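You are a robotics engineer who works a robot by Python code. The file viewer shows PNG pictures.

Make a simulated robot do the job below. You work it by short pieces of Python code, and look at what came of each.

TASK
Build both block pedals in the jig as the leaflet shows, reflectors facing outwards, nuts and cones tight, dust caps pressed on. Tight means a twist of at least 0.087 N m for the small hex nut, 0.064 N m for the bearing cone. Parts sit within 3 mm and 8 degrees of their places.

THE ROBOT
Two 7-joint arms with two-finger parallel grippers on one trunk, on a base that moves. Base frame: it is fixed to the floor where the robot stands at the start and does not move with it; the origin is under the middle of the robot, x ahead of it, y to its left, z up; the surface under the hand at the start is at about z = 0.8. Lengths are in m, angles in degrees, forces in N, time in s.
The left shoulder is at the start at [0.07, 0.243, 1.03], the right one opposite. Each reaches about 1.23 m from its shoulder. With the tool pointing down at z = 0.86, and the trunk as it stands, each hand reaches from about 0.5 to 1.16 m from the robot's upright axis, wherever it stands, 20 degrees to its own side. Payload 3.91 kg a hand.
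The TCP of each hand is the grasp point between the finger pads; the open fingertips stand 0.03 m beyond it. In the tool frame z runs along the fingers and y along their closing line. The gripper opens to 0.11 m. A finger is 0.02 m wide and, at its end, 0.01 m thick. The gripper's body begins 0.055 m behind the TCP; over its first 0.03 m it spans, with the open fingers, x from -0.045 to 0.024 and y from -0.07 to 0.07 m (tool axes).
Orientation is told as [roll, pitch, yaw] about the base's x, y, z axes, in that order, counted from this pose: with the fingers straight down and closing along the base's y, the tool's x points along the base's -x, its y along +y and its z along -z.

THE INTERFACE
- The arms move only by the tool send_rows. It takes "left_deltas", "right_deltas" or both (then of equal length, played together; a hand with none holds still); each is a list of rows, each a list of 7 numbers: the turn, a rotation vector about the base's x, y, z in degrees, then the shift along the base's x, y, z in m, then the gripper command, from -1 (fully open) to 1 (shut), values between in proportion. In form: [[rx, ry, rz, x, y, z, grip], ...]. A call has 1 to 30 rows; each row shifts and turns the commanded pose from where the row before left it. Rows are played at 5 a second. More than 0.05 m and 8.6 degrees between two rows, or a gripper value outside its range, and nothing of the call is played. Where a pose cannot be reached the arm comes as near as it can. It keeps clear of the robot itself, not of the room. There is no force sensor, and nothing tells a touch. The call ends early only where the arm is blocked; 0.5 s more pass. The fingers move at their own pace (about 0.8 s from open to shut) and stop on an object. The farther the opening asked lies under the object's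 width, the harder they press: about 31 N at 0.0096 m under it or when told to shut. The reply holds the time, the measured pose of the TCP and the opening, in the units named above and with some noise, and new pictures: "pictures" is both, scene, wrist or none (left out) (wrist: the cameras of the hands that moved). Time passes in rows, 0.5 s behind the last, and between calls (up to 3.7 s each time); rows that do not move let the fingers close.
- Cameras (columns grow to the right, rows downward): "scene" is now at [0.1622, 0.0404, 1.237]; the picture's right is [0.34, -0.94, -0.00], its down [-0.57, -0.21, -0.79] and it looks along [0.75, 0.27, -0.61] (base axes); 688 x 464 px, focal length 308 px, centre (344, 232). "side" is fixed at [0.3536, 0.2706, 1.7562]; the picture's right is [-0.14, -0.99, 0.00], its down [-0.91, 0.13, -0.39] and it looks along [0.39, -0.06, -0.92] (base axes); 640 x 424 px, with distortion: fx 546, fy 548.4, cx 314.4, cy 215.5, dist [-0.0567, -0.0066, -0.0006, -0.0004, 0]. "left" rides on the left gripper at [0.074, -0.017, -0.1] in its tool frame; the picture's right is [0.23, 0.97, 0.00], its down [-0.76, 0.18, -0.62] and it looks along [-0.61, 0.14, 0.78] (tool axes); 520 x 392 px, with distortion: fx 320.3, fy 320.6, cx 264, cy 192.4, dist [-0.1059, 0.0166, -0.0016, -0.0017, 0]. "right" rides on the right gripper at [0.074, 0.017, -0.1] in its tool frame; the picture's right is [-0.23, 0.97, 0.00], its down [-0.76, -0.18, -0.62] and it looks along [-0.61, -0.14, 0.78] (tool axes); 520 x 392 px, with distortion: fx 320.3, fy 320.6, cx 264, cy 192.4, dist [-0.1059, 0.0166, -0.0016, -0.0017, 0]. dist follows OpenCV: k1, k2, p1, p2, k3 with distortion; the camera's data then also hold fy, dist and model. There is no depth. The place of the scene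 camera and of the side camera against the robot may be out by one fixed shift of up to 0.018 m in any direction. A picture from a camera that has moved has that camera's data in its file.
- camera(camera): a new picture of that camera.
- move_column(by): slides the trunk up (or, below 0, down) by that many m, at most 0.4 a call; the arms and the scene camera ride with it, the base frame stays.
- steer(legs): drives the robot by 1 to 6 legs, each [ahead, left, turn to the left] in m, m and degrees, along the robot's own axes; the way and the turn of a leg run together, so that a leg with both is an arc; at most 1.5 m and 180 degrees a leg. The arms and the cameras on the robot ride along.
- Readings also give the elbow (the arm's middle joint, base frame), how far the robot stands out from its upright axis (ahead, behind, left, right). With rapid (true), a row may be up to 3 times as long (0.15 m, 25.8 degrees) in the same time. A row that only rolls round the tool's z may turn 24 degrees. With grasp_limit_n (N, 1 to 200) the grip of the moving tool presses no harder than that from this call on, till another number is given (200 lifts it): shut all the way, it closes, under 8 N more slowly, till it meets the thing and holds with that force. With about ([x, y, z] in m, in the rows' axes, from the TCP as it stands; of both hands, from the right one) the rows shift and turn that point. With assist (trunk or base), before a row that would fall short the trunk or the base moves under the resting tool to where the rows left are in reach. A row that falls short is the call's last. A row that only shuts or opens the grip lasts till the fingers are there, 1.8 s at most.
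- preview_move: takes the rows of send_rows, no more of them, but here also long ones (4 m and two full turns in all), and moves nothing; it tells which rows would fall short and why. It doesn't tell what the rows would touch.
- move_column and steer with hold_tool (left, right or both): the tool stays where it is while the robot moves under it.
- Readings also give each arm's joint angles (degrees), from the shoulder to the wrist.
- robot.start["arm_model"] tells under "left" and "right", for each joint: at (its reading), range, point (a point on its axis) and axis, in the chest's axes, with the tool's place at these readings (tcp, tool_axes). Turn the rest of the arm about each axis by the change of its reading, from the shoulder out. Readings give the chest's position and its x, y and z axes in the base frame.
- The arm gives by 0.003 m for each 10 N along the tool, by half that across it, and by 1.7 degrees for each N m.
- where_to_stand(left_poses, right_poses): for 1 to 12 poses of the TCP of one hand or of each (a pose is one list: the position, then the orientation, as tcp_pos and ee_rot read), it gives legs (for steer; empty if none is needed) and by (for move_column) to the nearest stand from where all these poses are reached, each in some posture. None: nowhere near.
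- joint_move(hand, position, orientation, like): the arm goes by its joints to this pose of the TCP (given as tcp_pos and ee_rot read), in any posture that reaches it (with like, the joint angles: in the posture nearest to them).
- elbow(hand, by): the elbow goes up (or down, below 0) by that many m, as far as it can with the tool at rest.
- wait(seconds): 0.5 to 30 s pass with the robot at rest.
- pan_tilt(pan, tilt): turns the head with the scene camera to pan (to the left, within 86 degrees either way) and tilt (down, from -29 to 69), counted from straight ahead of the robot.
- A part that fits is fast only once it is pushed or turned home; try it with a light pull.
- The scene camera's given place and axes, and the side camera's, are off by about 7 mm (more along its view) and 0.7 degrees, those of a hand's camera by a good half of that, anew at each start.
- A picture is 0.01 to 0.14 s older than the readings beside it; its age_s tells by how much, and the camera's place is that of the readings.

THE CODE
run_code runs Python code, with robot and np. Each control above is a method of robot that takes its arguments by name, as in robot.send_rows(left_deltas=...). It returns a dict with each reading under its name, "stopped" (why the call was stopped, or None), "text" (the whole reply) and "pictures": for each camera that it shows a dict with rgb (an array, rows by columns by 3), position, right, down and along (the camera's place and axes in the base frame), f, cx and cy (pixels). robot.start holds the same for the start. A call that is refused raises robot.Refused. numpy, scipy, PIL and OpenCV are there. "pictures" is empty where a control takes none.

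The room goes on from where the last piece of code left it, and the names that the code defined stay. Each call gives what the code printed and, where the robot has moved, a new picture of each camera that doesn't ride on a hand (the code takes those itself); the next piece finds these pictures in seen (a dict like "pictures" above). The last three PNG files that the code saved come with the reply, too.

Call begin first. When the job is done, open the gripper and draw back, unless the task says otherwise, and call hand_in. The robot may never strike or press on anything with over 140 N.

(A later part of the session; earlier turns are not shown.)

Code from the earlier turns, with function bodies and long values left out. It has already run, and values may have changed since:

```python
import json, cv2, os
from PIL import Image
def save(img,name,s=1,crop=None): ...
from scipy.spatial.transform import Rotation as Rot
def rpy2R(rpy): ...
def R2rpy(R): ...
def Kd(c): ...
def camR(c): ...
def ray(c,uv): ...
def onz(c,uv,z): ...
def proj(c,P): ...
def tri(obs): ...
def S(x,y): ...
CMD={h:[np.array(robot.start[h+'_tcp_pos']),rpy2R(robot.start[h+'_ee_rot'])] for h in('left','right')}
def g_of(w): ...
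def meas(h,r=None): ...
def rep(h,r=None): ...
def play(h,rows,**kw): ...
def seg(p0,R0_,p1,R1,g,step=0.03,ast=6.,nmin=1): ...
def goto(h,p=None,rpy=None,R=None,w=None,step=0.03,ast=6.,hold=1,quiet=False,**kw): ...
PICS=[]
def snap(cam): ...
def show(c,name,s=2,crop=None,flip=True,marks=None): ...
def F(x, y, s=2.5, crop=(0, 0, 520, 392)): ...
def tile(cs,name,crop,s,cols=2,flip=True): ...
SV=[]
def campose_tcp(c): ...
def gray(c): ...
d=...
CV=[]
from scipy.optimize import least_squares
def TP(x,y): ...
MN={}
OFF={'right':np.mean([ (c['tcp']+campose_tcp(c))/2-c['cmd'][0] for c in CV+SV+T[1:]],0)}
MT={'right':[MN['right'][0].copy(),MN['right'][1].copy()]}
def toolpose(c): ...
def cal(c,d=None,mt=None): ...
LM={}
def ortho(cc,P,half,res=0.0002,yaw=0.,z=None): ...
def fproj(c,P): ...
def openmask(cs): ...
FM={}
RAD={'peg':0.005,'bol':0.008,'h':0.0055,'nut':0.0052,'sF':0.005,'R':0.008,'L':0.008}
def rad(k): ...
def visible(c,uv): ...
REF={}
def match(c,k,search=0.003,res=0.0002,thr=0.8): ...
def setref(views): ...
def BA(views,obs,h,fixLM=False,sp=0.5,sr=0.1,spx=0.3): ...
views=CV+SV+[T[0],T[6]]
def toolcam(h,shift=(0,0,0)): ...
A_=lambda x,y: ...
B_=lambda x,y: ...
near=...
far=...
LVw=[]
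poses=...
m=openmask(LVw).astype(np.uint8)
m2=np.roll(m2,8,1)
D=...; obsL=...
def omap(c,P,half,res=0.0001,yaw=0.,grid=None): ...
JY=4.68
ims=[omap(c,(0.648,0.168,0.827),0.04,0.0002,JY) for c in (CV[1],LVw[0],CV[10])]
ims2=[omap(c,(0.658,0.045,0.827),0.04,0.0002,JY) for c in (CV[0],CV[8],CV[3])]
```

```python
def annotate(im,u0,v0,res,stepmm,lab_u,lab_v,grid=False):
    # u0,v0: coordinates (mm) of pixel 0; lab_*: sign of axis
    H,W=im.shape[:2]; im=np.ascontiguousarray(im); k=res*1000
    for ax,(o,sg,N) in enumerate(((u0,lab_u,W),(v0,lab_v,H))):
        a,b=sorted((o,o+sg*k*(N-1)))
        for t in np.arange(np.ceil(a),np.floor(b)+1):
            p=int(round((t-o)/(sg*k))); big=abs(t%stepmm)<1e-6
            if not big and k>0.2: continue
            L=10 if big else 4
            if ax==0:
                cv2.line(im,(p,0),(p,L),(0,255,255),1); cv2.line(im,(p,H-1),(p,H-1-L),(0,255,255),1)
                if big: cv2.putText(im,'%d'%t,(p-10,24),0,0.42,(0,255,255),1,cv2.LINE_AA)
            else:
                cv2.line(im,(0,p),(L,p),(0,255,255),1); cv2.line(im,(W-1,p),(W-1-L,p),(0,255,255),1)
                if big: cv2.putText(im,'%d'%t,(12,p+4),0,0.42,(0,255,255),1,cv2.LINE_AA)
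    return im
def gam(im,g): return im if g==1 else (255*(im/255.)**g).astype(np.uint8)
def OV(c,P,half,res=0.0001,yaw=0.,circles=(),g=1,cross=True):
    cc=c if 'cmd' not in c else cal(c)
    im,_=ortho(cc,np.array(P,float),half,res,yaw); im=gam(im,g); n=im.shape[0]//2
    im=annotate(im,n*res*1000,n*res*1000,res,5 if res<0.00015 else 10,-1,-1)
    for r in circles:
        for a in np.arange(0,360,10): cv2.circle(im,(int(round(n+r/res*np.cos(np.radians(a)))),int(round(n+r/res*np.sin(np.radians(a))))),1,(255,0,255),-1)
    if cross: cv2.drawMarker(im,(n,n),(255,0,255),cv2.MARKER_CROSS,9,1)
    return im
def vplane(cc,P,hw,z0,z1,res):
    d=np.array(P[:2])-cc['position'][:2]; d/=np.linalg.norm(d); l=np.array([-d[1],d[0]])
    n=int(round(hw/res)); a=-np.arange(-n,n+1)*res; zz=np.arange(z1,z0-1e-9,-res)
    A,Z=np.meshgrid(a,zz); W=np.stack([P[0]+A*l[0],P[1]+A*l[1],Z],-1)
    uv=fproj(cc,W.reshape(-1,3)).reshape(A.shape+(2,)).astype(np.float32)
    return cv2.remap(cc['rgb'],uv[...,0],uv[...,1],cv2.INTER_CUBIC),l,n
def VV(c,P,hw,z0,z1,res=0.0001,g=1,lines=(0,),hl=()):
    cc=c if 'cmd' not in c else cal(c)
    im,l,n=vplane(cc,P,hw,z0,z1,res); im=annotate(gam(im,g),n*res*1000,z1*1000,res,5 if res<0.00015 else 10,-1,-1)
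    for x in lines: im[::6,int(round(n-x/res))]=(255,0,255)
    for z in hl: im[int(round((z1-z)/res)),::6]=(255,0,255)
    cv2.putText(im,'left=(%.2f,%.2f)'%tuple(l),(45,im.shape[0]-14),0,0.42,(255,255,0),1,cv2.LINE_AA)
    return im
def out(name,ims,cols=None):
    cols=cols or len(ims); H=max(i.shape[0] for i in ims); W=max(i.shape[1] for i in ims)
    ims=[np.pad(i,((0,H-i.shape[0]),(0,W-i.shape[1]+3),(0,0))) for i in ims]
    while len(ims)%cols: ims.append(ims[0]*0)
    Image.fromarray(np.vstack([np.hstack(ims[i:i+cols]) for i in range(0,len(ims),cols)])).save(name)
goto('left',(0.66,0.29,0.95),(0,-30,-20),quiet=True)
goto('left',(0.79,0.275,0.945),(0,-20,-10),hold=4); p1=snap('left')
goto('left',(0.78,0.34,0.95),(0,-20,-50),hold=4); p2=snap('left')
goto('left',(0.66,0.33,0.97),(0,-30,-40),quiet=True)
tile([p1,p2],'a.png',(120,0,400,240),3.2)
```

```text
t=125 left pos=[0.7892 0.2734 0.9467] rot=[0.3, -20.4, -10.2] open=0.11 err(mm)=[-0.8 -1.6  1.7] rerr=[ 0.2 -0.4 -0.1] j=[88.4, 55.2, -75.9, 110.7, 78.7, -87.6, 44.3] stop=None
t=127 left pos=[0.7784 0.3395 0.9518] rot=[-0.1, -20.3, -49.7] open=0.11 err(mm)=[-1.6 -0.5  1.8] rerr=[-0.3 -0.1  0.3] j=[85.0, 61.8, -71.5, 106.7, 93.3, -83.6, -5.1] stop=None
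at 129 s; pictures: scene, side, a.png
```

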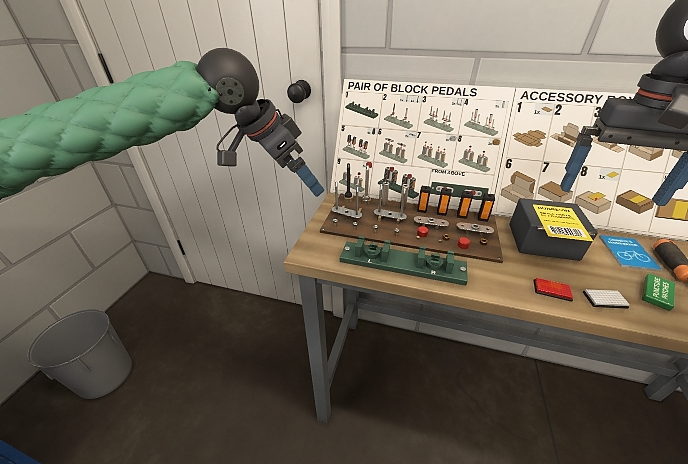

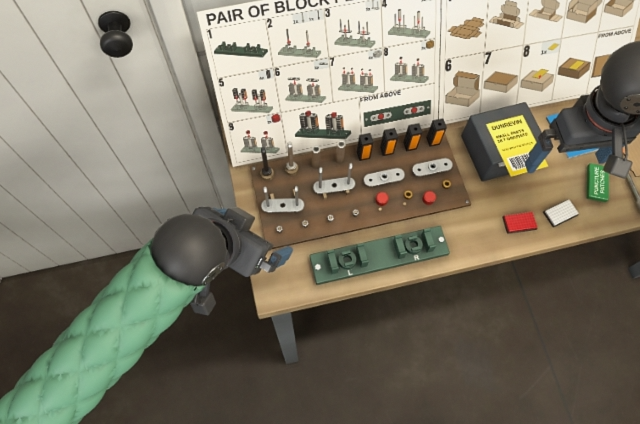

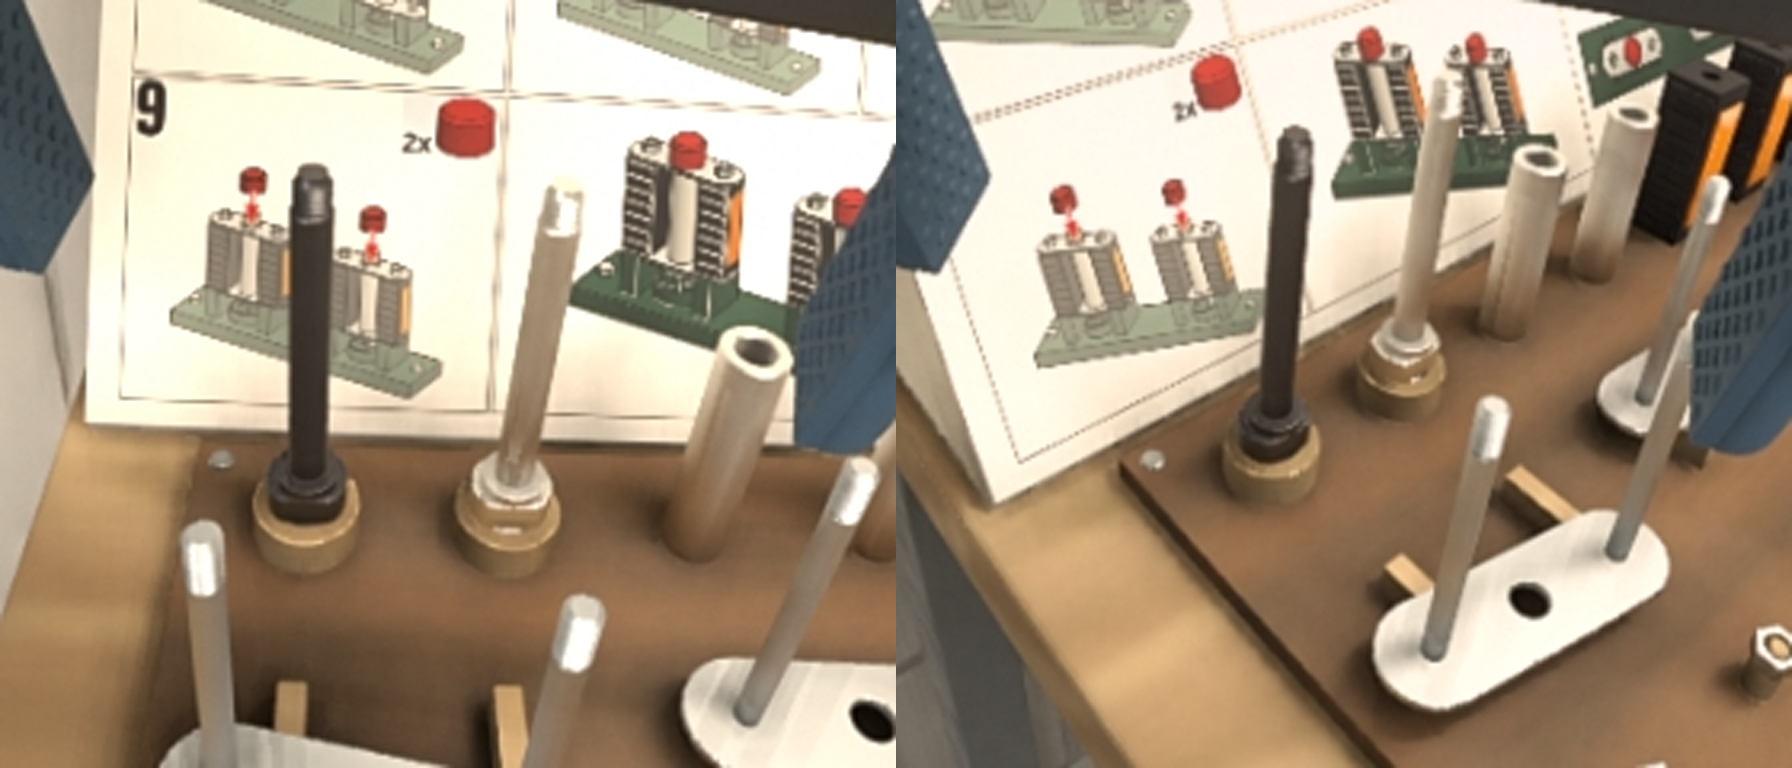

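```python
P_=lambda x,y:F(x%896,y,3.2,(120,0,400,240)); S_=lambda x,y:F(x%960,y,2.4,(60,0,460,260))
pts={'spL':[(p1,P_(312,170)),(p2,P_(1296,131)),(SV[0],S_(305,201))],'spR':[(p1,P_(567,184)),(p2,P_(1449,75)),(SV[0],S_(487,155))],
'tube1':[(p1,P_(756,352)),(p2,P_(1541,159)),(SV[0],S_(628,202)),(SV[1],S_(1202,305))],'tube2':[(p2,P_(1636,114)),(SV[1],S_(1364,262))],
'st1a':[(p1,P_(202,529)),(p2,P_(1493,404)),(SV[0],S_(327,505))],'st1b':[(p1,P_(584,605)),(SV[0],S_(575,477))],
'st2a':[(p1,P_(861,466)),(p2,P_(1717,181)),(SV[0],S_(720,314)),(SV[1],S_(1194,463))],'st2b':[(SV[0],S_(902,269)),(SV[1],S_(1430,410))],
'ip1':[(p2,P_(1530,600)),(SV[0],S_(455,565))],'ip2':[(p1,P_(872,721)),(SV[0],S_(736,402)),(SV[1],S_(1342,521))],
'b1':[(SV[1],S_(1516,220)),(p2,P_(1713,74))],'b2':[(SV[1],S_(1656,183)),(SV[2],S_(323,282)),(SV[3],S_(996,368))],'b3':[(SV[2],S_(483,240)),(SV[3],S_(1170,323))],'b4':[(SV[1],S_(1890,117)),(SV[2],S_(629,199)),(SV[3],S_(1335,278))],
'op1':[(SV[1],S_(1640,435)),(SV[2],S_(310,558))],'op2':[(SV[1],S_(1882,345)),(SV[2],S_(617,457)),(SV[3],S_(1325,553))]}
PT={}
for k,v in pts.items():
    PT[k],e=tri([(cal(c),uv) for c,uv in v]); print(k,PT[k],np.round(np.array(e)*1000,1))
out('a.png',[VV(c,PT[k],0.016,0.80,0.925,0.00015,g=0.7 if k=='spL' else 1.3) for k in('spL','spR') for c in (p1,p2,SV[0])]+[VV(LVw[-1],PT['spL'],0.016,0.80,0.925,0.00015,g=0.7)])
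```

```text
spL [0.8408 0.2924 0.9135] [0.6 0.8 1.4]
spR [0.845  0.2453 0.9133] [0.4 0.7 1. ]
tube1 [0.8499 0.1969 0.8717] [1.  0.8 0.9 1.1]
tube2 [0.8534 0.1487 0.8723] [0.5 0.5]
st1a [0.7735 0.2975 0.8963] [0.8 0.4 1.1]
st1b [0.7663 0.2451 0.8987] [0.6 0.6]
st2a [0.7973 0.1965 0.8947] [1.4 0.6 0.7 1.2]
st2b [0.7977 0.142  0.8934] [0.1 0.1]
ip1 [0.7698 0.2706 0.8218] [0.7 0.7]
ip2 [0.797  0.1694 0.8205] [1.5 0.8 0.8]
b1 [0.8571 0.1015 0.8736] [0.5 0.5]
b2 [0.8611 0.0535 0.8727] [0.3 0.2 0.2]
b3 [0.8654 0.0056 0.8722] [0.1 0.1]
b4 [ 0.8696 -0.0417  0.8724] [0.2 0.2 0.1]
op1 [0.8    0.0722 0.8237] [0.1 0.1]
op2 [ 0.8083 -0.0242  0.8236] [0.1 0.2 0.1]
at 129 s; pictures: a.png
```

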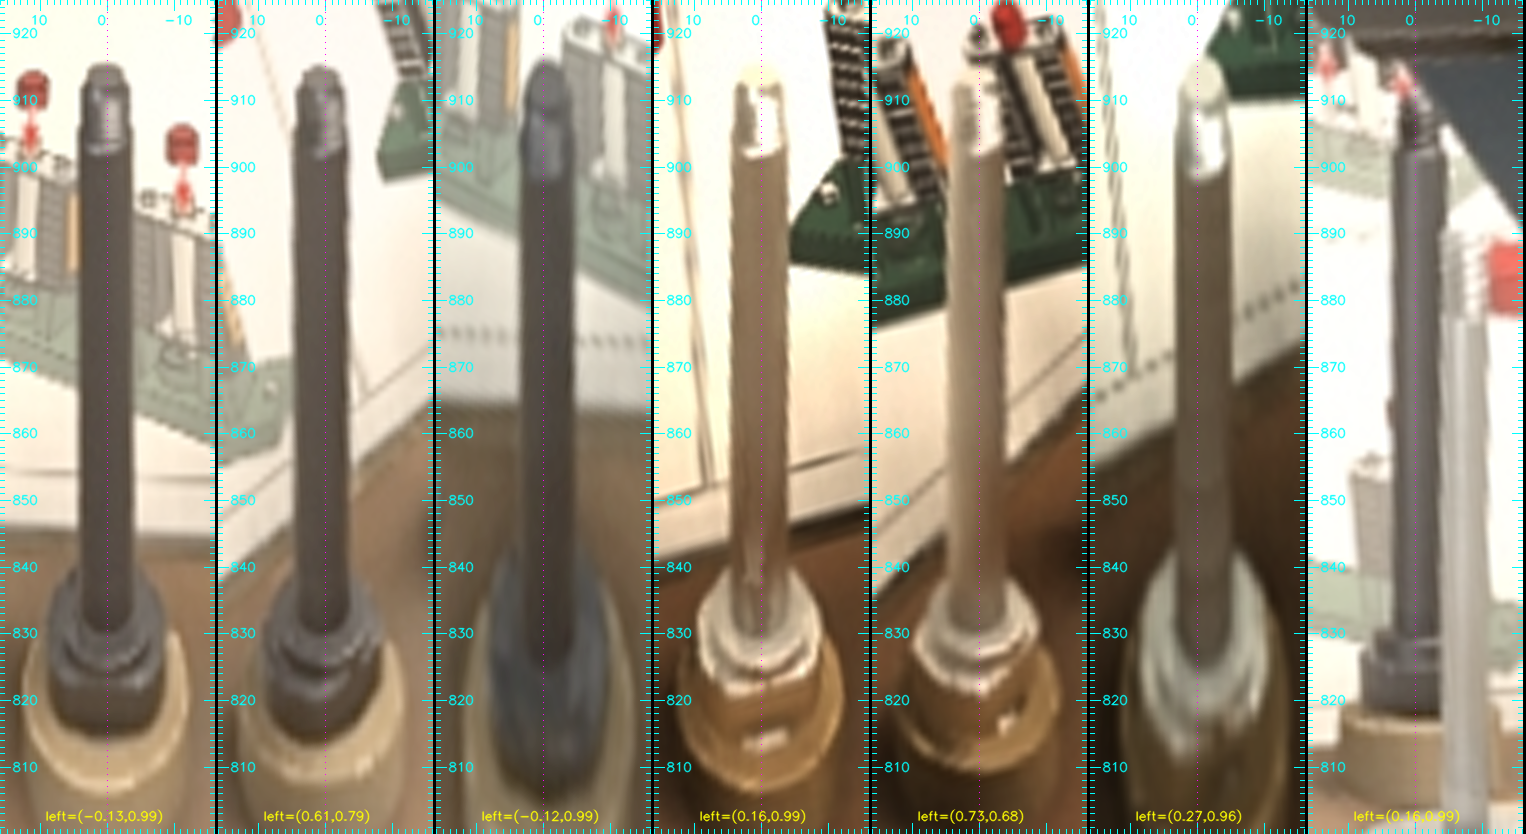

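```python
def go(h,p=None,rpy=None,d=None,**kw):
    if p is not None: p=np.array(p,float)-OFF[h]
    if d is not None: p=CMD[h][0]+np.array(d,float)
    return goto(h,p,rpy,**kw)
def here(h): return CMD[h][0]+OFF[h]
def tcpfor(P,rpy,tool):
    return np.array(P,float)-rpy2R(rpy)@np.array(tool,float)
go('left',(0.60,0.31,0.90),(0,-40,-75),quiet=True)
go('right',(0.80,0.10,1.0),(0,0,JY),quiet=True)
go('right',(0.8408,0.2924,0.975),(0,0,JY),w=0.036,hold=3)
a=snap('right')
go('right',(0.8408,0.2924,0.905),step=0.012,hold=3)
b=snap('right')
tile([a,b],'a.png',(150,20,380,260),3)
out('b.png',[VV(c,PT['spL'],0.02,0.81,0.925,0.00015,g=0.7) for c in (a,b)])
```

```text
t=136 right pos=[0.841  0.2919 0.9751] rot=[0.2, -0.1, 4.9] open=0.0365 err(mm)=[-0.3 -1.6  3. ] rerr=[ 0.2 -0.1  0.2] j=[103.1, -5.6, -93.9, 60.3, -76.5, 91.4, -119.3] stop=None
t=138 right pos=[0.8398 0.2906 0.9043] rot=[0.2, -0.1, 4.9] open=0.0365 err(mm)=[-1.5 -2.9  2.2] rerr=[ 0.2 -0.1  0.2] j=[99.2, -5.0, -96.1, 62.3, -79.1, 87.7, -118.3] stop=None
at 138 s; pictures: scene, side, a.png, b.png
```

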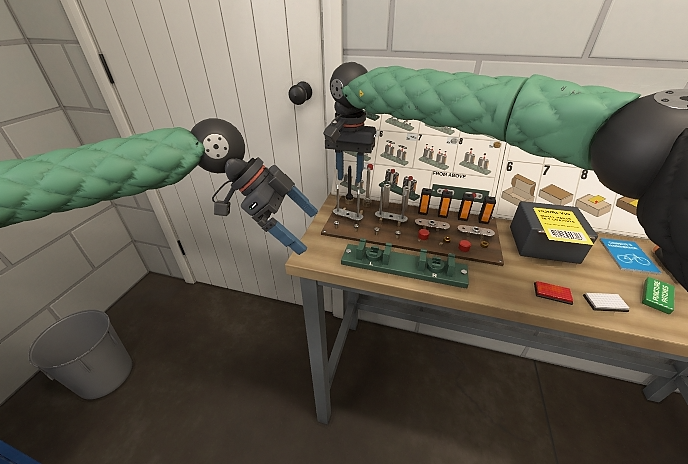

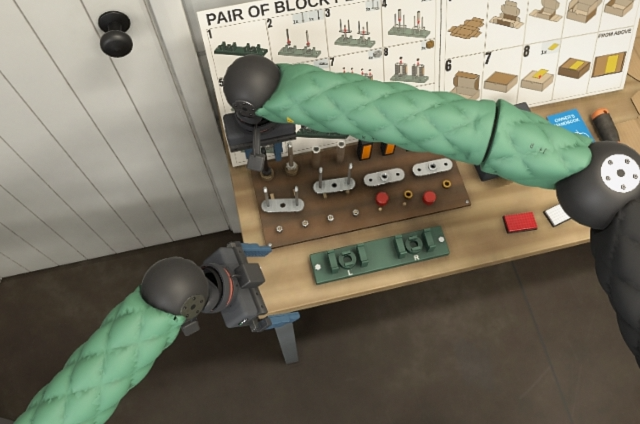

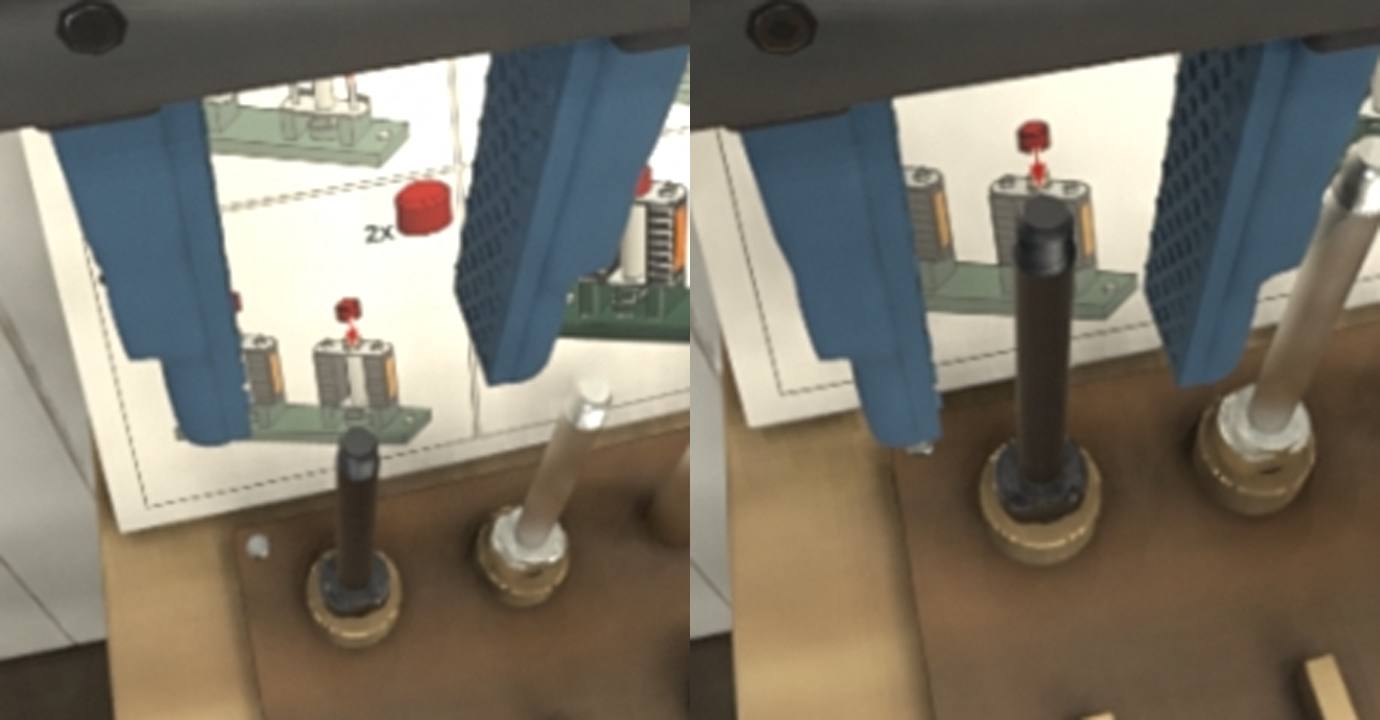

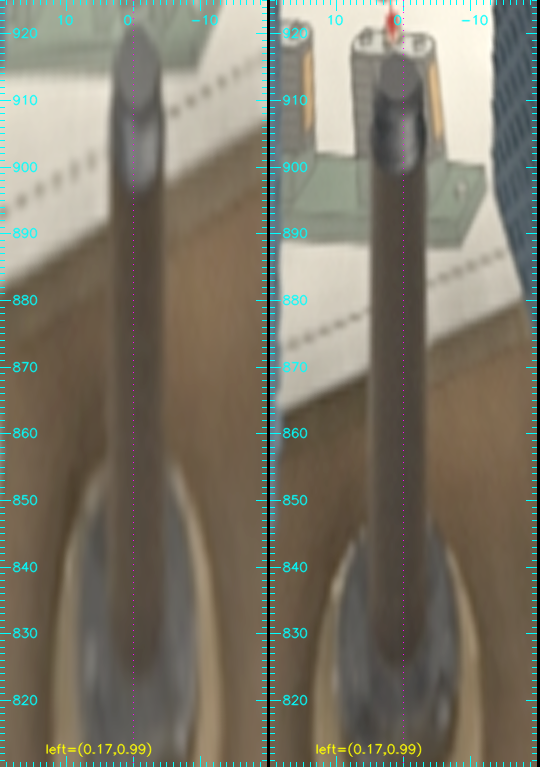

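```python
SL=np.array([0.6476,0.1691]); SR=np.array([0.6586,0.0467])
go('right',d=(0,0.0005,0),hold=2,quiet=True)
go('right',w=0,hold=4)
go('right',d=(0,0,0.02),step=0.004,hold=1)
a=snap('right')
go('right',d=(0,0,0.09),step=0.02,quiet=True)
go('right',(SL[0],SL[1],1.015),step=0.025,quiet=True)
go('right',(SL[0],SL[1],0.945),step=0.015,hold=4)
b=snap('right'); l=snap('left')
tile([a,b],'a.png',(150,20,380,260),2.5); show(l,'b.png',2.5,(0,0,520,270))
```

```text
t=141 right pos=[0.8413 0.2931 0.9053] rot=[-0.1, -0.1, 4.9] open=0.0082 err(mm)=[-0.  -0.9  3.2] rerr=[-0.1 -0.1  0.2] j=[99.3, -5.2, -96.1, 62.0, -79.1, 87.8, -118.4] stop=None
t=142 right pos=[0.8402 0.2934 0.9235] rot=[-0.1, 0.0, 4.9] open=0.0082 err(mm)=[-1.1 -0.6  1.4] rerr=[-0.1 -0.   0.2] j=[100.2, -5.3, -95.3, 61.6, -78.4, 88.9, -118.6] stop=None
t=148 right pos=[0.649  0.1686 0.9452] rot=[-0.1, 0.0, 4.9] open=0.0082 err(mm)=[ 0.9 -1.6  3.1] rerr=[-0.1 -0.   0.2] j=[104.4, 13.6, -93.5, 102.8, -76.9, 86.6, -96.5] stop=None
at 148 s; pictures: scene, side, a.png, b.png
```

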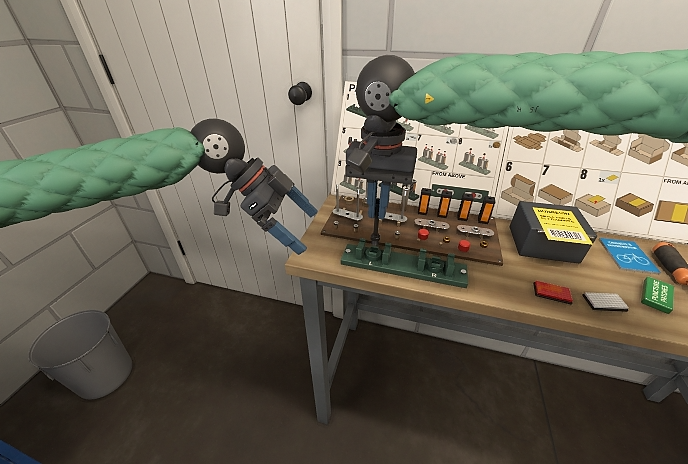

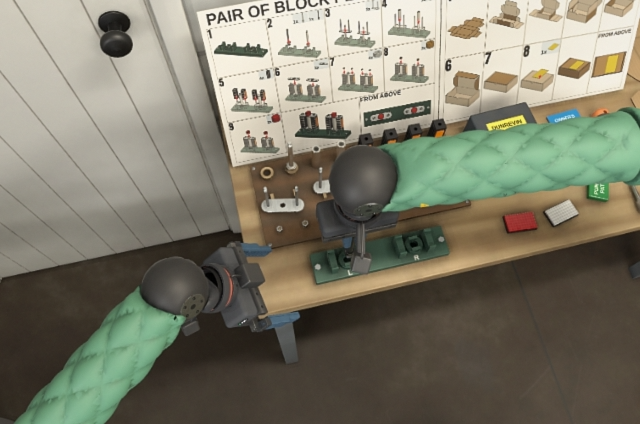

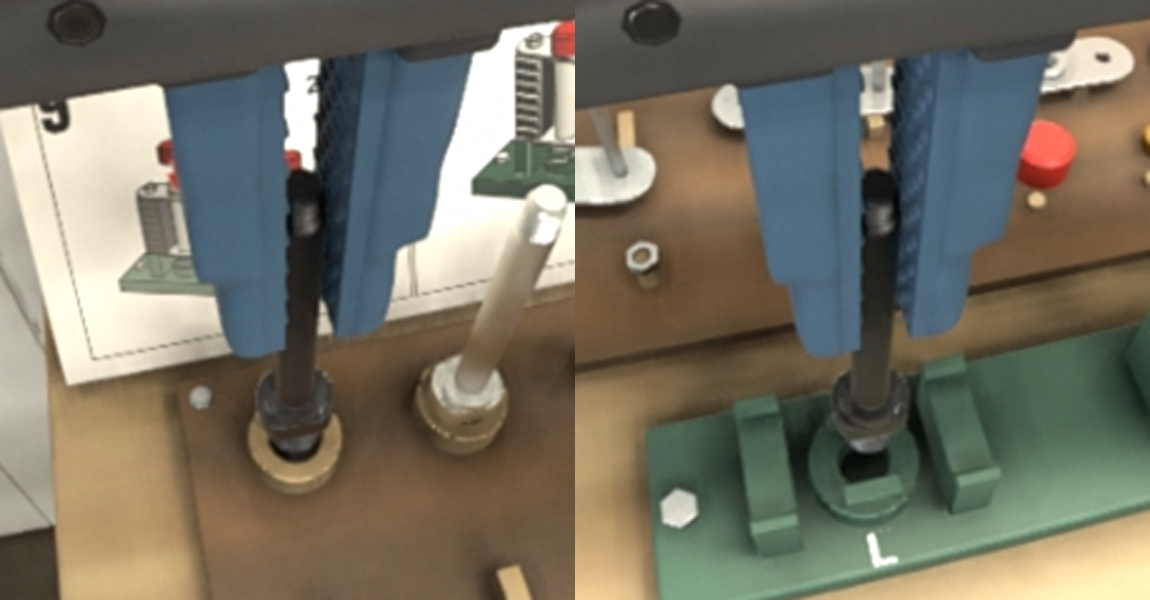

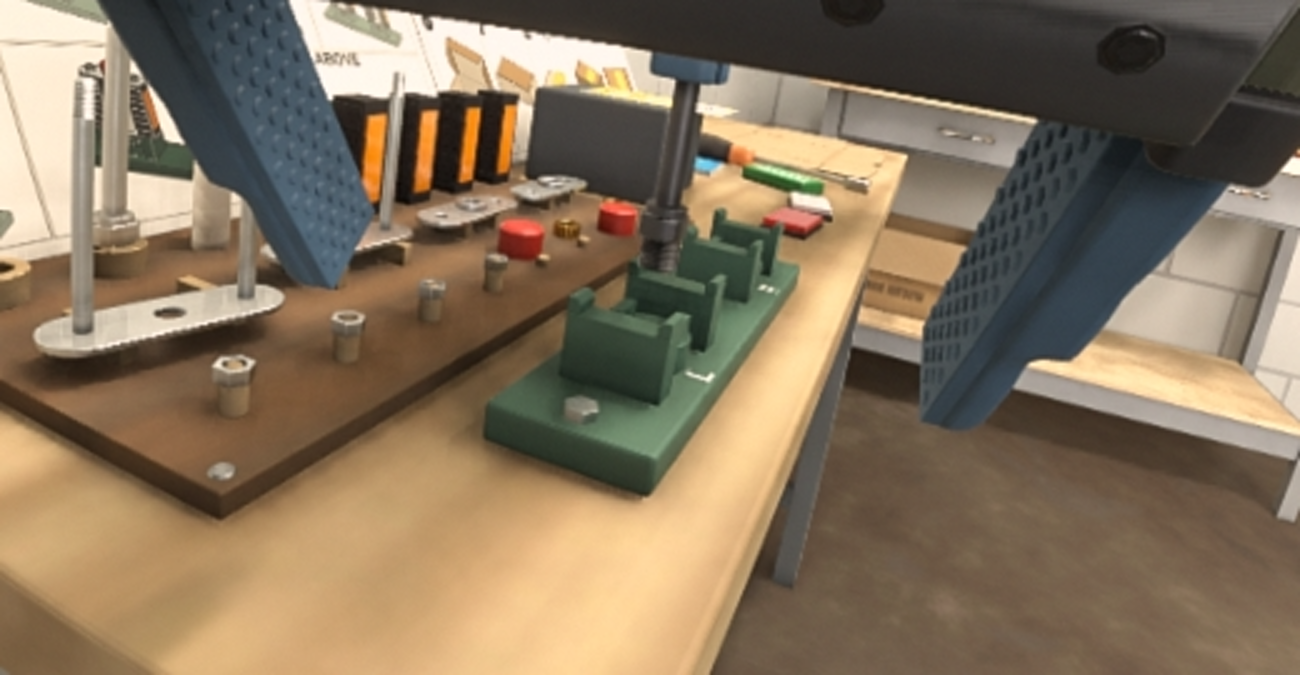

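```python
# re-centre the landmark templates on their blobs
def recentre():
    for k in LM:
        im=REF[k].astype(float); g=im.sum(2)
        if k[0]=='h': w=np.clip(np.percentile(g,60)*0.6-g,0,None)>0
        elif k.startswith('nut'): w=(im[...,0]-im[...,2]>35)&(g>480)
        elif k.startswith('sF'): w=im[...,2]>(im[...,2].min()+im[...,2].max())/2
        elif k.startswith('peg'): w=im[...,1]>(np.median(im[...,1])+im[...,1].max())/2
        else: w=im[...,0]>(np.percentile(im[...,0],20)+np.percentile(im[...,0],97))/2
        n_,lab,stt,cen=cv2.connectedComponentsWithStats(w.astype(np.uint8)); n=(g.shape[0]-1)/2
        i=1+np.argmax(stt[1:,4]); LM[k]=LM[k]+np.array([-(cen[i,1]-n),-(cen[i,0]-n),0])*0.0002
for _ in range(2): recentre(); setref(views)
for k in ('boltL','boltR','L','R','peg1','peg2','hA','hB','hC','hD','nut1','nut2','nut3','nut4','sFL','sFR'): print(k,LM[k])
d=LM['boltL']-LM['boltR']; print('jig yaw',np.degrees(np.arctan2(-d[0],d[1])),np.linalg.norm(d),(LM['boltL']+LM['boltR'])/2)
STATIC=['boltL','boltR','L','R','peg1','peg2','sFL','sFR','nut1','nut2','nut3','nut4','hA','hB','hC','hD']
def match2(c,k,cc,search=5,up=4,thr=0.75):
    P=LM[k]; r=rad(k); t=REF[k]; res=0.0002; n=(t.shape[0]-1)/2
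    if (P-cc['position'])@cc['along']<0.05: return None
    cor=np.array([[0,0],[2*n,0],[2*n,2*n],[0,2*n]],np.float32)
    W=np.array([P+np.array([-(v-n)*res,-(u-n)*res,0]) for u,v in cor]); uv=fproj(cc,W)
    x0,y0=np.floor(uv.min(0)).astype(int)-1; x1,y1=np.ceil(uv.max(0)).astype(int)+2
    if x0<1 or y0<1 or x1>519 or y1>250 or x1-x0>80: return None
    H=cv2.getPerspectiveTransform(cor,((uv-[x0,y0]+.5)*up-.5).astype(np.float32)); sz=((x1-x0)*up,(y1-y0)*up)
    v=cc['position']-P; sn=v[2]/np.linalg.norm(v)
    if sn<0.2 or (k[:3] in('nut','bol','peg') and sn<0.55): return None
    tw=cv2.warpPerspective(t.astype(np.float32),H,sz,flags=cv2.INTER_LINEAR,borderMode=cv2.BORDER_REPLICATE)
    if sn<0.7: tw=cv2.GaussianBlur(tw,(0,0),0.5*up)
    mk=cv2.warpPerspective(np.ones(t.shape[:2],np.float32),H,sz)>0.5
    big=cv2.copyMakeBorder(c['rgb'],search,search,search,search,cv2.BORDER_REPLICATE)[y0:y1+2*search,x0:x1+2*search]
    im=cv2.resize(big,None,fx=up,fy=up,interpolation=cv2.INTER_CUBIC).astype(np.float32)
    M=cv2.matchTemplate(im,tw,cv2.TM_CCOEFF_NORMED,mask=mk.astype(np.float32)); M[~np.isfinite(M)]=0
    j,i=np.unravel_index(M.argmax(),M.shape)
    if M[j,i]<thr or min(i,j)==0 or j==M.shape[0]-1 or i==M.shape[1]-1: return None
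    di=0.5*(M[j,i-1]-M[j,i+1])/(M[j,i-1]-2*M[j,i]+M[j,i+1]); dj=0.5*(M[j-1,i]-M[j+1,i])/(M[j-1,i]-2*M[j,i]+M[j+1,i])
    return fproj(cc,P)[0]+(np.array([i+di,j+dj])/up-search),M[j,i]
def loc(c,keys=None,v=True,thr=0.85):
    cc=cal(c,np.zeros(6)); ob=[(k,m) for k in (keys or STATIC) for m in [match2(c,k,cc,thr=thr)] if m is not None]
    if not ob:
        if v: print(c['name'],'no landmarks')
        return None
    P=np.array([LM[k] for k,_ in ob]); U=np.array([m[0] for _,m in ob])
    f=lambda d:np.concatenate([((fproj(cal(c,d),P)-U)/0.2).ravel(),d[:3]/0.5,d[3:]/0.08])
    s=least_squares(f,np.zeros(6),loss='soft_l1',f_scale=2.); c['d']=s.x
    if v: print(c['name'],'loc d',s.x.round(2),{k:round(float(np.linalg.norm(e)),2) for (k,_),e in zip(ob,(f(s.x)[:-6]*0.2).reshape(-1,2))})
    return s.x
loc(b); loc(l)
out('a.png',[VV(b,SL,0.02,0.80,0.90,0.00012,g=0.7),VV(l,SL,0.025,0.82,0.92,0.00012,g=0.8),OV(b,(*SL,0.827),0.02,0.00008,JY,circles=(0.0075,0.0155),g=0.8)])
```

```text
Traceback (most recent call last):
  File "code22", line 13, in <module>
    for _ in range(2): recentre(); setref(views)
                       ~~~~~~~~^^
  File "code22", line 12, in recentre
    i=1+np.argmax(stt[1:,4]); LM[k]=LM[k]+np.array([-(cen[i,1]-n),-(cen[i,0]-n),0])*0.0002
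        ~~~~~~~~~^^^^^^^^^^^
ValueError: attempt to get argmax of an empty sequence
at 148 s; pictures: none, as the robot has not moved
```

```python
def recentre():
    for k in LM:
        im=REF[k].astype(float); g=im.sum(2)
        if k[0]=='h': w=g<(g.min()+np.percentile(g,70))/2
        elif k.startswith('nut'): w=im[...,2]>(np.percentile(im[...,2],10)+np.percentile(im[...,2],95))/2
        elif k.startswith('sF'): w=im[...,2]>(im[...,2].min()+im[...,2].max())/2
        elif k.startswith('peg'): w=im[...,1]>(np.median(im[...,1])+im[...,1].max())/2
        else: w=im[...,0]>(np.percentile(im[...,0],20)+np.percentile(im[...,0],97))/2
        n_,lab,stt,cen=cv2.connectedComponentsWithStats(w.astype(np.uint8)); n=(g.shape[0]-1)/2
        i=1+np.argmax(stt[1:,4]); ce=cen[i]
        if k.startswith('nut'):
            hull=cv2.convexHull(np.argwhere(w)[:,::-1].astype(np.int32)); mo=cv2.moments(hull); ce=np.array([mo['m10'],mo['m01']])/mo['m00']
        LM[k]=LM[k]+np.array([-(ce[1]-n),-(ce[0]-n),0])*0.0002
RAD['nut']=0.0068
setref(views)
for _ in range(3): recentre(); setref(views)
for k in ('boltL','boltR','L','R','peg1','peg2','hA','hB','hC','hD','nut1','nut2','nut3','nut4','sFL','sFR'): print(k,LM[k])
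d=LM['boltL']-LM['boltR']; print('jig yaw',np.degrees(np.arctan2(-d[0],d[1])),np.linalg.norm(d),(LM['boltL']+LM['boltR'])/2)
STATIC=['boltL','boltR','L','R','peg1','peg2','sFL','sFR','nut1','nut2','nut3','nut4','hA','hB','hC','hD']
def match2(c,k,cc,search=5,up=4,thr=0.75):
    P=LM[k]; r=rad(k); t=REF[k]; res=0.0002; n=(t.shape[0]-1)/2
    if (P-cc['position'])@cc['along']<0.05: return None
    cor=np.array([[0,0],[2*n,0],[2*n,2*n],[0,2*n]],np.float32)
    W=np.array([P+np.array([-(v-n)*res,-(u-n)*res,0]) for u,v in cor]); uv=fproj(cc,W)
    x0,y0=np.floor(uv.min(0)).astype(int)-1; x1,y1=np.ceil(uv.max(0)).astype(int)+2
    if x0<1 or y0<1 or x1>519 or y1>250 or x1-x0>80: return None
    H=cv2.getPerspectiveTransform(cor,((uv-[x0,y0]+.5)*up-.5).astype(np.float32)); sz=(int((x1-x0)*up),int((y1-y0)*up))
    v=cc['position']-P; sn=v[2]/np.linalg.norm(v)
    if sn<0.2 or (k[:3] in('nut','bol','peg') and sn<0.55): return None
    tw=cv2.warpPerspective(t.astype(np.float32),H,sz,flags=cv2.INTER_LINEAR,borderMode=cv2.BORDER_REPLICATE)
    if sn<0.7: tw=cv2.GaussianBlur(tw,(0,0),0.5*up)
    mk=cv2.warpPerspective(np.ones(t.shape[:2],np.float32),H,sz)>0.5
    big=cv2.copyMakeBorder(c['rgb'],search,search,search,search,cv2.BORDER_REPLICATE)[y0:y1+2*search,x0:x1+2*search]
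    im=cv2.resize(big,None,fx=up,fy=up,interpolation=cv2.INTER_CUBIC).astype(np.float32)
    M=cv2.matchTemplate(im,tw,cv2.TM_CCOEFF_NORMED,mask=mk.astype(np.float32)); M[~np.isfinite(M)]=0
    j,i=np.unravel_index(M.argmax(),M.shape)
    if M[j,i]<thr or min(i,j)==0 or j==M.shape[0]-1 or i==M.shape[1]-1: return None
    di=0.5*(M[j,i-1]-M[j,i+1])/(M[j,i-1]-2*M[j,i]+M[j,i+1]); dj=0.5*(M[j-1,i]-M[j+1,i])/(M[j-1,i]-2*M[j,i]+M[j+1,i])
    return fproj(cc,P)[0]+(np.array([i+di,j+dj])/up-search),M[j,i]
def loc(c,keys=None,v=True,thr=0.85):
    cc=cal(c,np.zeros(6)); ob=[(k,m) for k in (keys or STATIC) for m in [match2(c,k,cc,thr=thr)] if m is not None]
    if not ob:
        if v: print(c['name'],'no landmarks')
        return None
    P=np.array([LM[k] for k,_ in ob]); U=np.array([m[0] for _,m in ob])
    f=lambda d:np.concatenate([((fproj(cal(c,d),P)-U)/0.2).ravel(),d[:3]/0.5,d[3:]/0.08])
    s=least_squares(f,np.zeros(6),loss='soft_l1',f_scale=2.); c['d']=s.x
    if v: print(c['name'],'loc d',s.x.round(2),{k:round(float(np.linalg.norm(e)),2) for (k,_),e in zip(ob,(f(s.x)[:-6]*0.2).reshape(-1,2))})
    return s.x
loc(b); loc(l)
out('a.png',[VV(b,SL,0.02,0.80,0.89,0.00014,g=0.7),VV(l,SL,0.025,0.83,0.92,0.00014,g=0.8),OV(b,(*SL,0.827),0.02,0.00008,JY,circles=(0.0075,0.0155),g=0.8)])
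```

```text
boltL [0.6432 0.2227 0.8191]
boltR [ 0.6629 -0.0072  0.8188]
L [0.6249 0.1685 0.815 ]
R [0.6366 0.0449 0.8151]
peg1 [0.7392 0.0912 0.8135]
peg2 [0.7431 0.0436 0.8134]
hA [0.7976 0.0991 0.8208]
hB [0.8022 0.0455 0.8207]
hC [0.8058 0.0029 0.8207]
hD [ 0.8104 -0.0508  0.8208]
nut1 [0.723  0.2816 0.8238]
nut2 [0.7271 0.2339 0.8236]
nut3 [0.7311 0.1863 0.8236]
nut4 [0.7352 0.1387 0.8235]
sFL [0.7001 0.3021 0.8096]
sFR [ 0.7329 -0.0762  0.8081]
jig yaw 4.892063680201411 0.2307471187815224 [0.653  0.1078 0.8189]
right loc d [ 1.25 -1.08 -0.12  0.02  0.02 -0.03] {'boltL': 0.1, 'boltR': 0.28, 'L': 0.22, 'R': 0.06, 'peg1': 0.11, 'peg2': 0.39, 'sFL': 0.1, 'sFR': 0.33, 'nut2': 0.05, 'hB': 0.17, 'hC': 0.09}
left loc d [ 1.11 -1.8  -0.02  0.05 -0.08  0.  ] {'L': 0.3, 'R': 0.02, 'sFL': 0.22}
at 148 s; pictures: a.png
```

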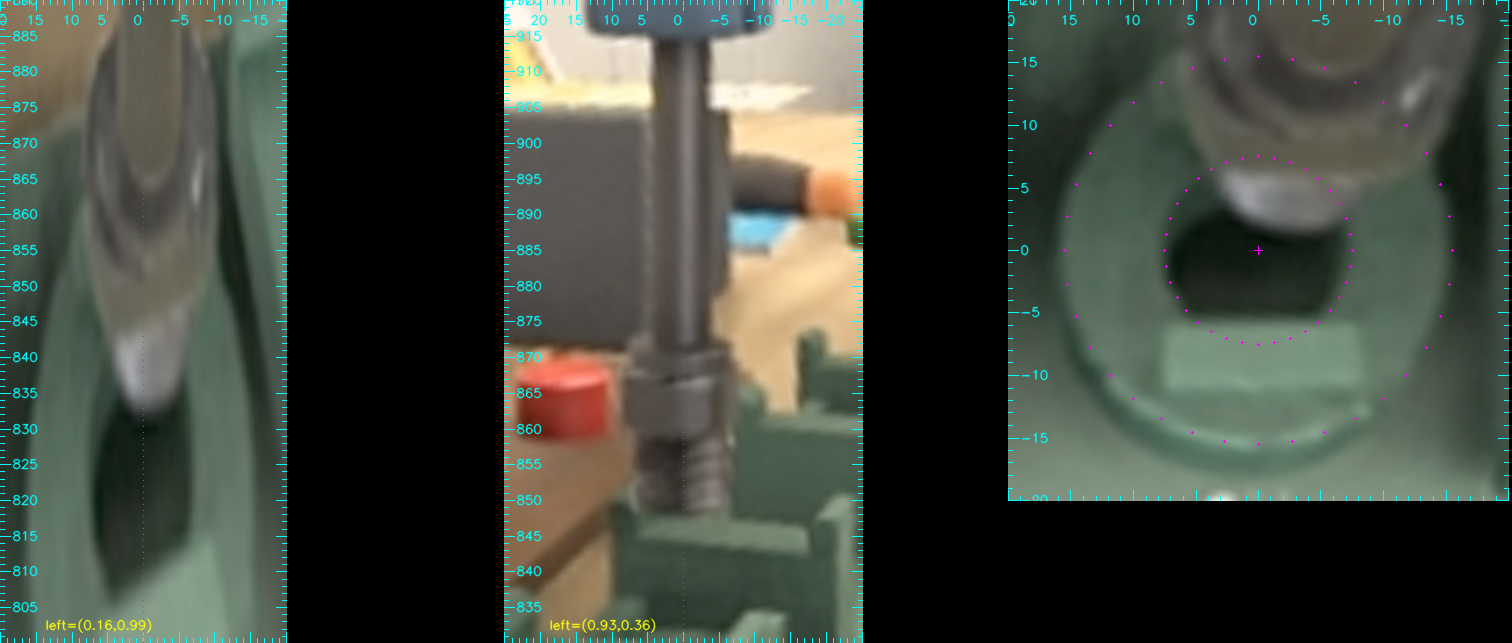

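```python
JY=4.89; SL=np.array([0.6477,0.1694]); SR=np.array([0.6583,0.0464])
go('right',d=(-0.001,0.0014,-0.012),step=0.004,hold=4)
b=snap('right'); l=snap('left'); loc(b); loc(l)
out('a.png',[VV(b,SL,0.015,0.80,0.88,0.00014,g=0.7),VV(l,SL,0.015,0.83,0.91,0.00014,g=0.8),OV(b,(*SL,0.848),0.016,0.00006,JY,circles=(0.009,),g=0.6),OV(b,(*SL,0.856),0.016,0.00006,JY,circles=(0.009,),g=0.6)])
```

```text
t=150 right pos=[0.6465 0.1691 0.9318] rot=[-0.1, 0.0, 4.9] open=0.0082 err(mm)=[-0.6 -2.5  1.7] rerr=[-0.1 -0.   0.2] j=[103.7, 13.5, -94.0, 103.1, -77.7, 86.0, -96.2] stop=None
right loc d [ 1.19 -1.27 -0.81 -0.04  0.04 -0.01] {'boltL': 0.1, 'boltR': 0.28, 'L': 0.31, 'R': 0.13, 'peg1': 0.22, 'peg2': 0.34, 'sFL': 0.07}
left loc d [ 1.15 -1.97  0.02  0.05 -0.09 -0.  ] {'L': 0.32, 'R': 0.04, 'sFL': 0.24}
at 150 s; pictures: scene, side
```

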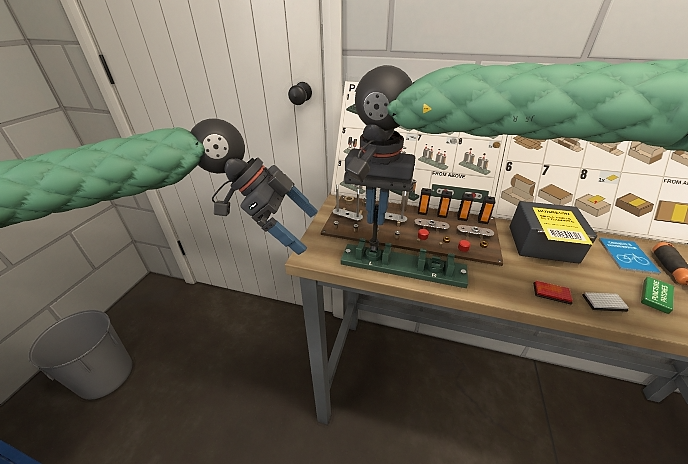

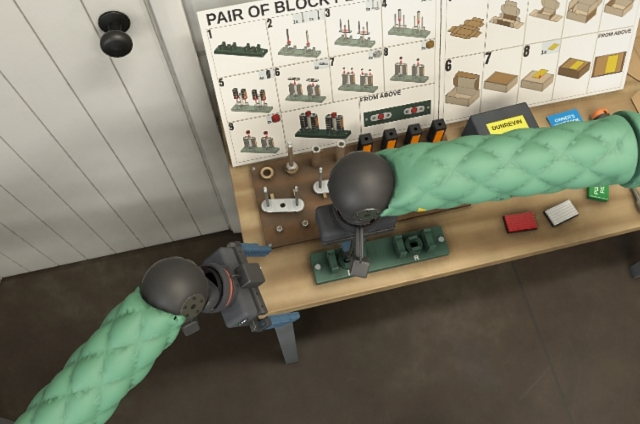

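View /workdir/runs/start0/a.png

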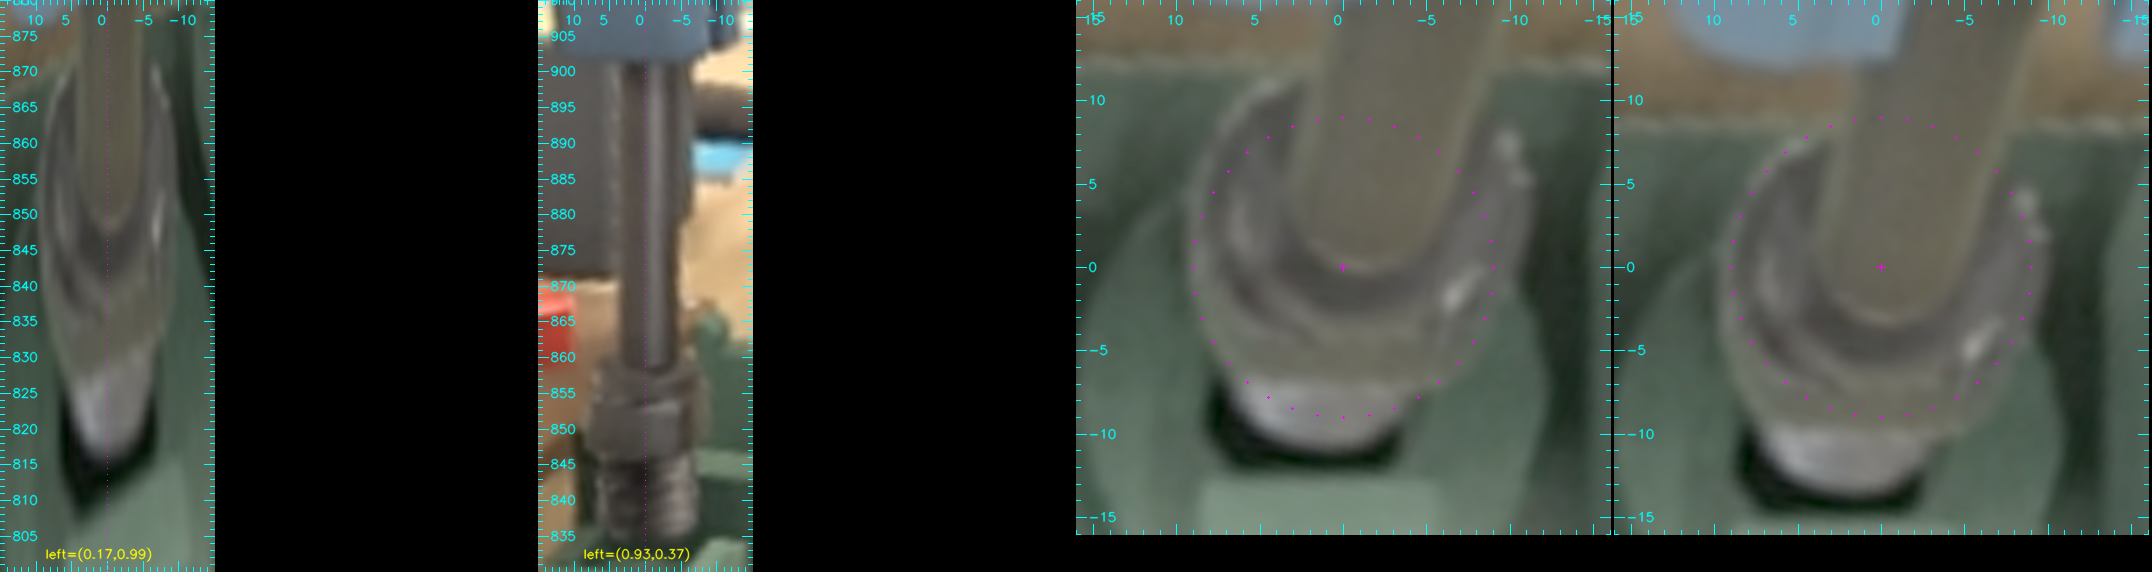

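```python
def out(name,ims,cols=None):
    cols=cols or len(ims); rows=[]
    for i in range(0,len(ims),cols):
        r=ims[i:i+cols]; H=max(x.shape[0] for x in r)
        rows.append(np.hstack([np.pad(x,((0,H-x.shape[0]+2),(0,3),(0,0))) for x in r]))
    W=max(x.shape[1] for x in rows); im=np.vstack([np.pad(x,((0,0),(0,W-x.shape[1]),(0,0))) for x in rows])
    k=min(1,1900/max(im.shape[:2]))
    if k<1: im=cv2.resize(im,None,fx=k,fy=k,interpolation=cv2.INTER_AREA)
    Image.fromarray(im).save(name)
def CR(c,P,hw,hh=None,s=4,g=1):
    # upright crop of the raw picture round a 3D point
    hh=hh or hw; u,v=fproj(cal(c),np.array(P,float))[0]; u=int(round(u)); v=int(round(v))
    im=cv2.copyMakeBorder(c['rgb'],200,200,200,200,cv2.BORDER_CONSTANT)[v+200-hh:v+200+hh,u+200-hw:u+200+hw]
    return gam(cv2.resize(im,None,fx=s,fy=s,interpolation=cv2.INTER_CUBIC)[::-1,::-1],g)
go('right',d=(0.0002,0,-0.012),step=0.002,hold=2)
b1=snap('right')
go('right',d=(0,0,-0.008),step=0.0015,hold=3)
b=snap('right'); l=snap('left'); loc(b); loc(l)
out('a.png',[CR(b1,(*SL,0.86),50,75,4,0.7),CR(b,(*SL,0.86),50,75,4,0.7),VV(l,SL,0.02,0.82,0.905,0.00014,g=0.8)])
```

```text
t=152 right pos=[0.6463 0.1702 0.9205] rot=[-0.1, 0.0, 4.9] open=0.0082 err(mm)=[-1.  -1.4  2.4] rerr=[-0.1 -0.   0.2] j=[103.3, 13.4, -94.9, 103.3, -78.3, 85.1, -96.0] stop=None
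t=154 right pos=[0.6476 0.1709 0.9145] rot=[-0.1, -0.1, 4.9] open=0.0082 err(mm)=[ 0.3 -0.7  4.4] rerr=[-0.1 -0.1  0.2] j=[102.8, 13.4, -95.2, 103.5, -78.9, 84.7, -95.9] stop=None
right loc d [ 0.89 -0.85  0.09  0.01  0.02 -0.01] {'boltL': 0.11, 'L': 0.36, 'R': 0.09, 'peg1': 0.09, 'peg2': 0.2, 'sFL': 0.08}
left loc d [ 1.14 -1.89  0.03  0.05 -0.09  0.  ] {'L': 0.31, 'R': 0.04, 'sFL': 0.24}
at 154 s; pictures: scene, side, a.png
```

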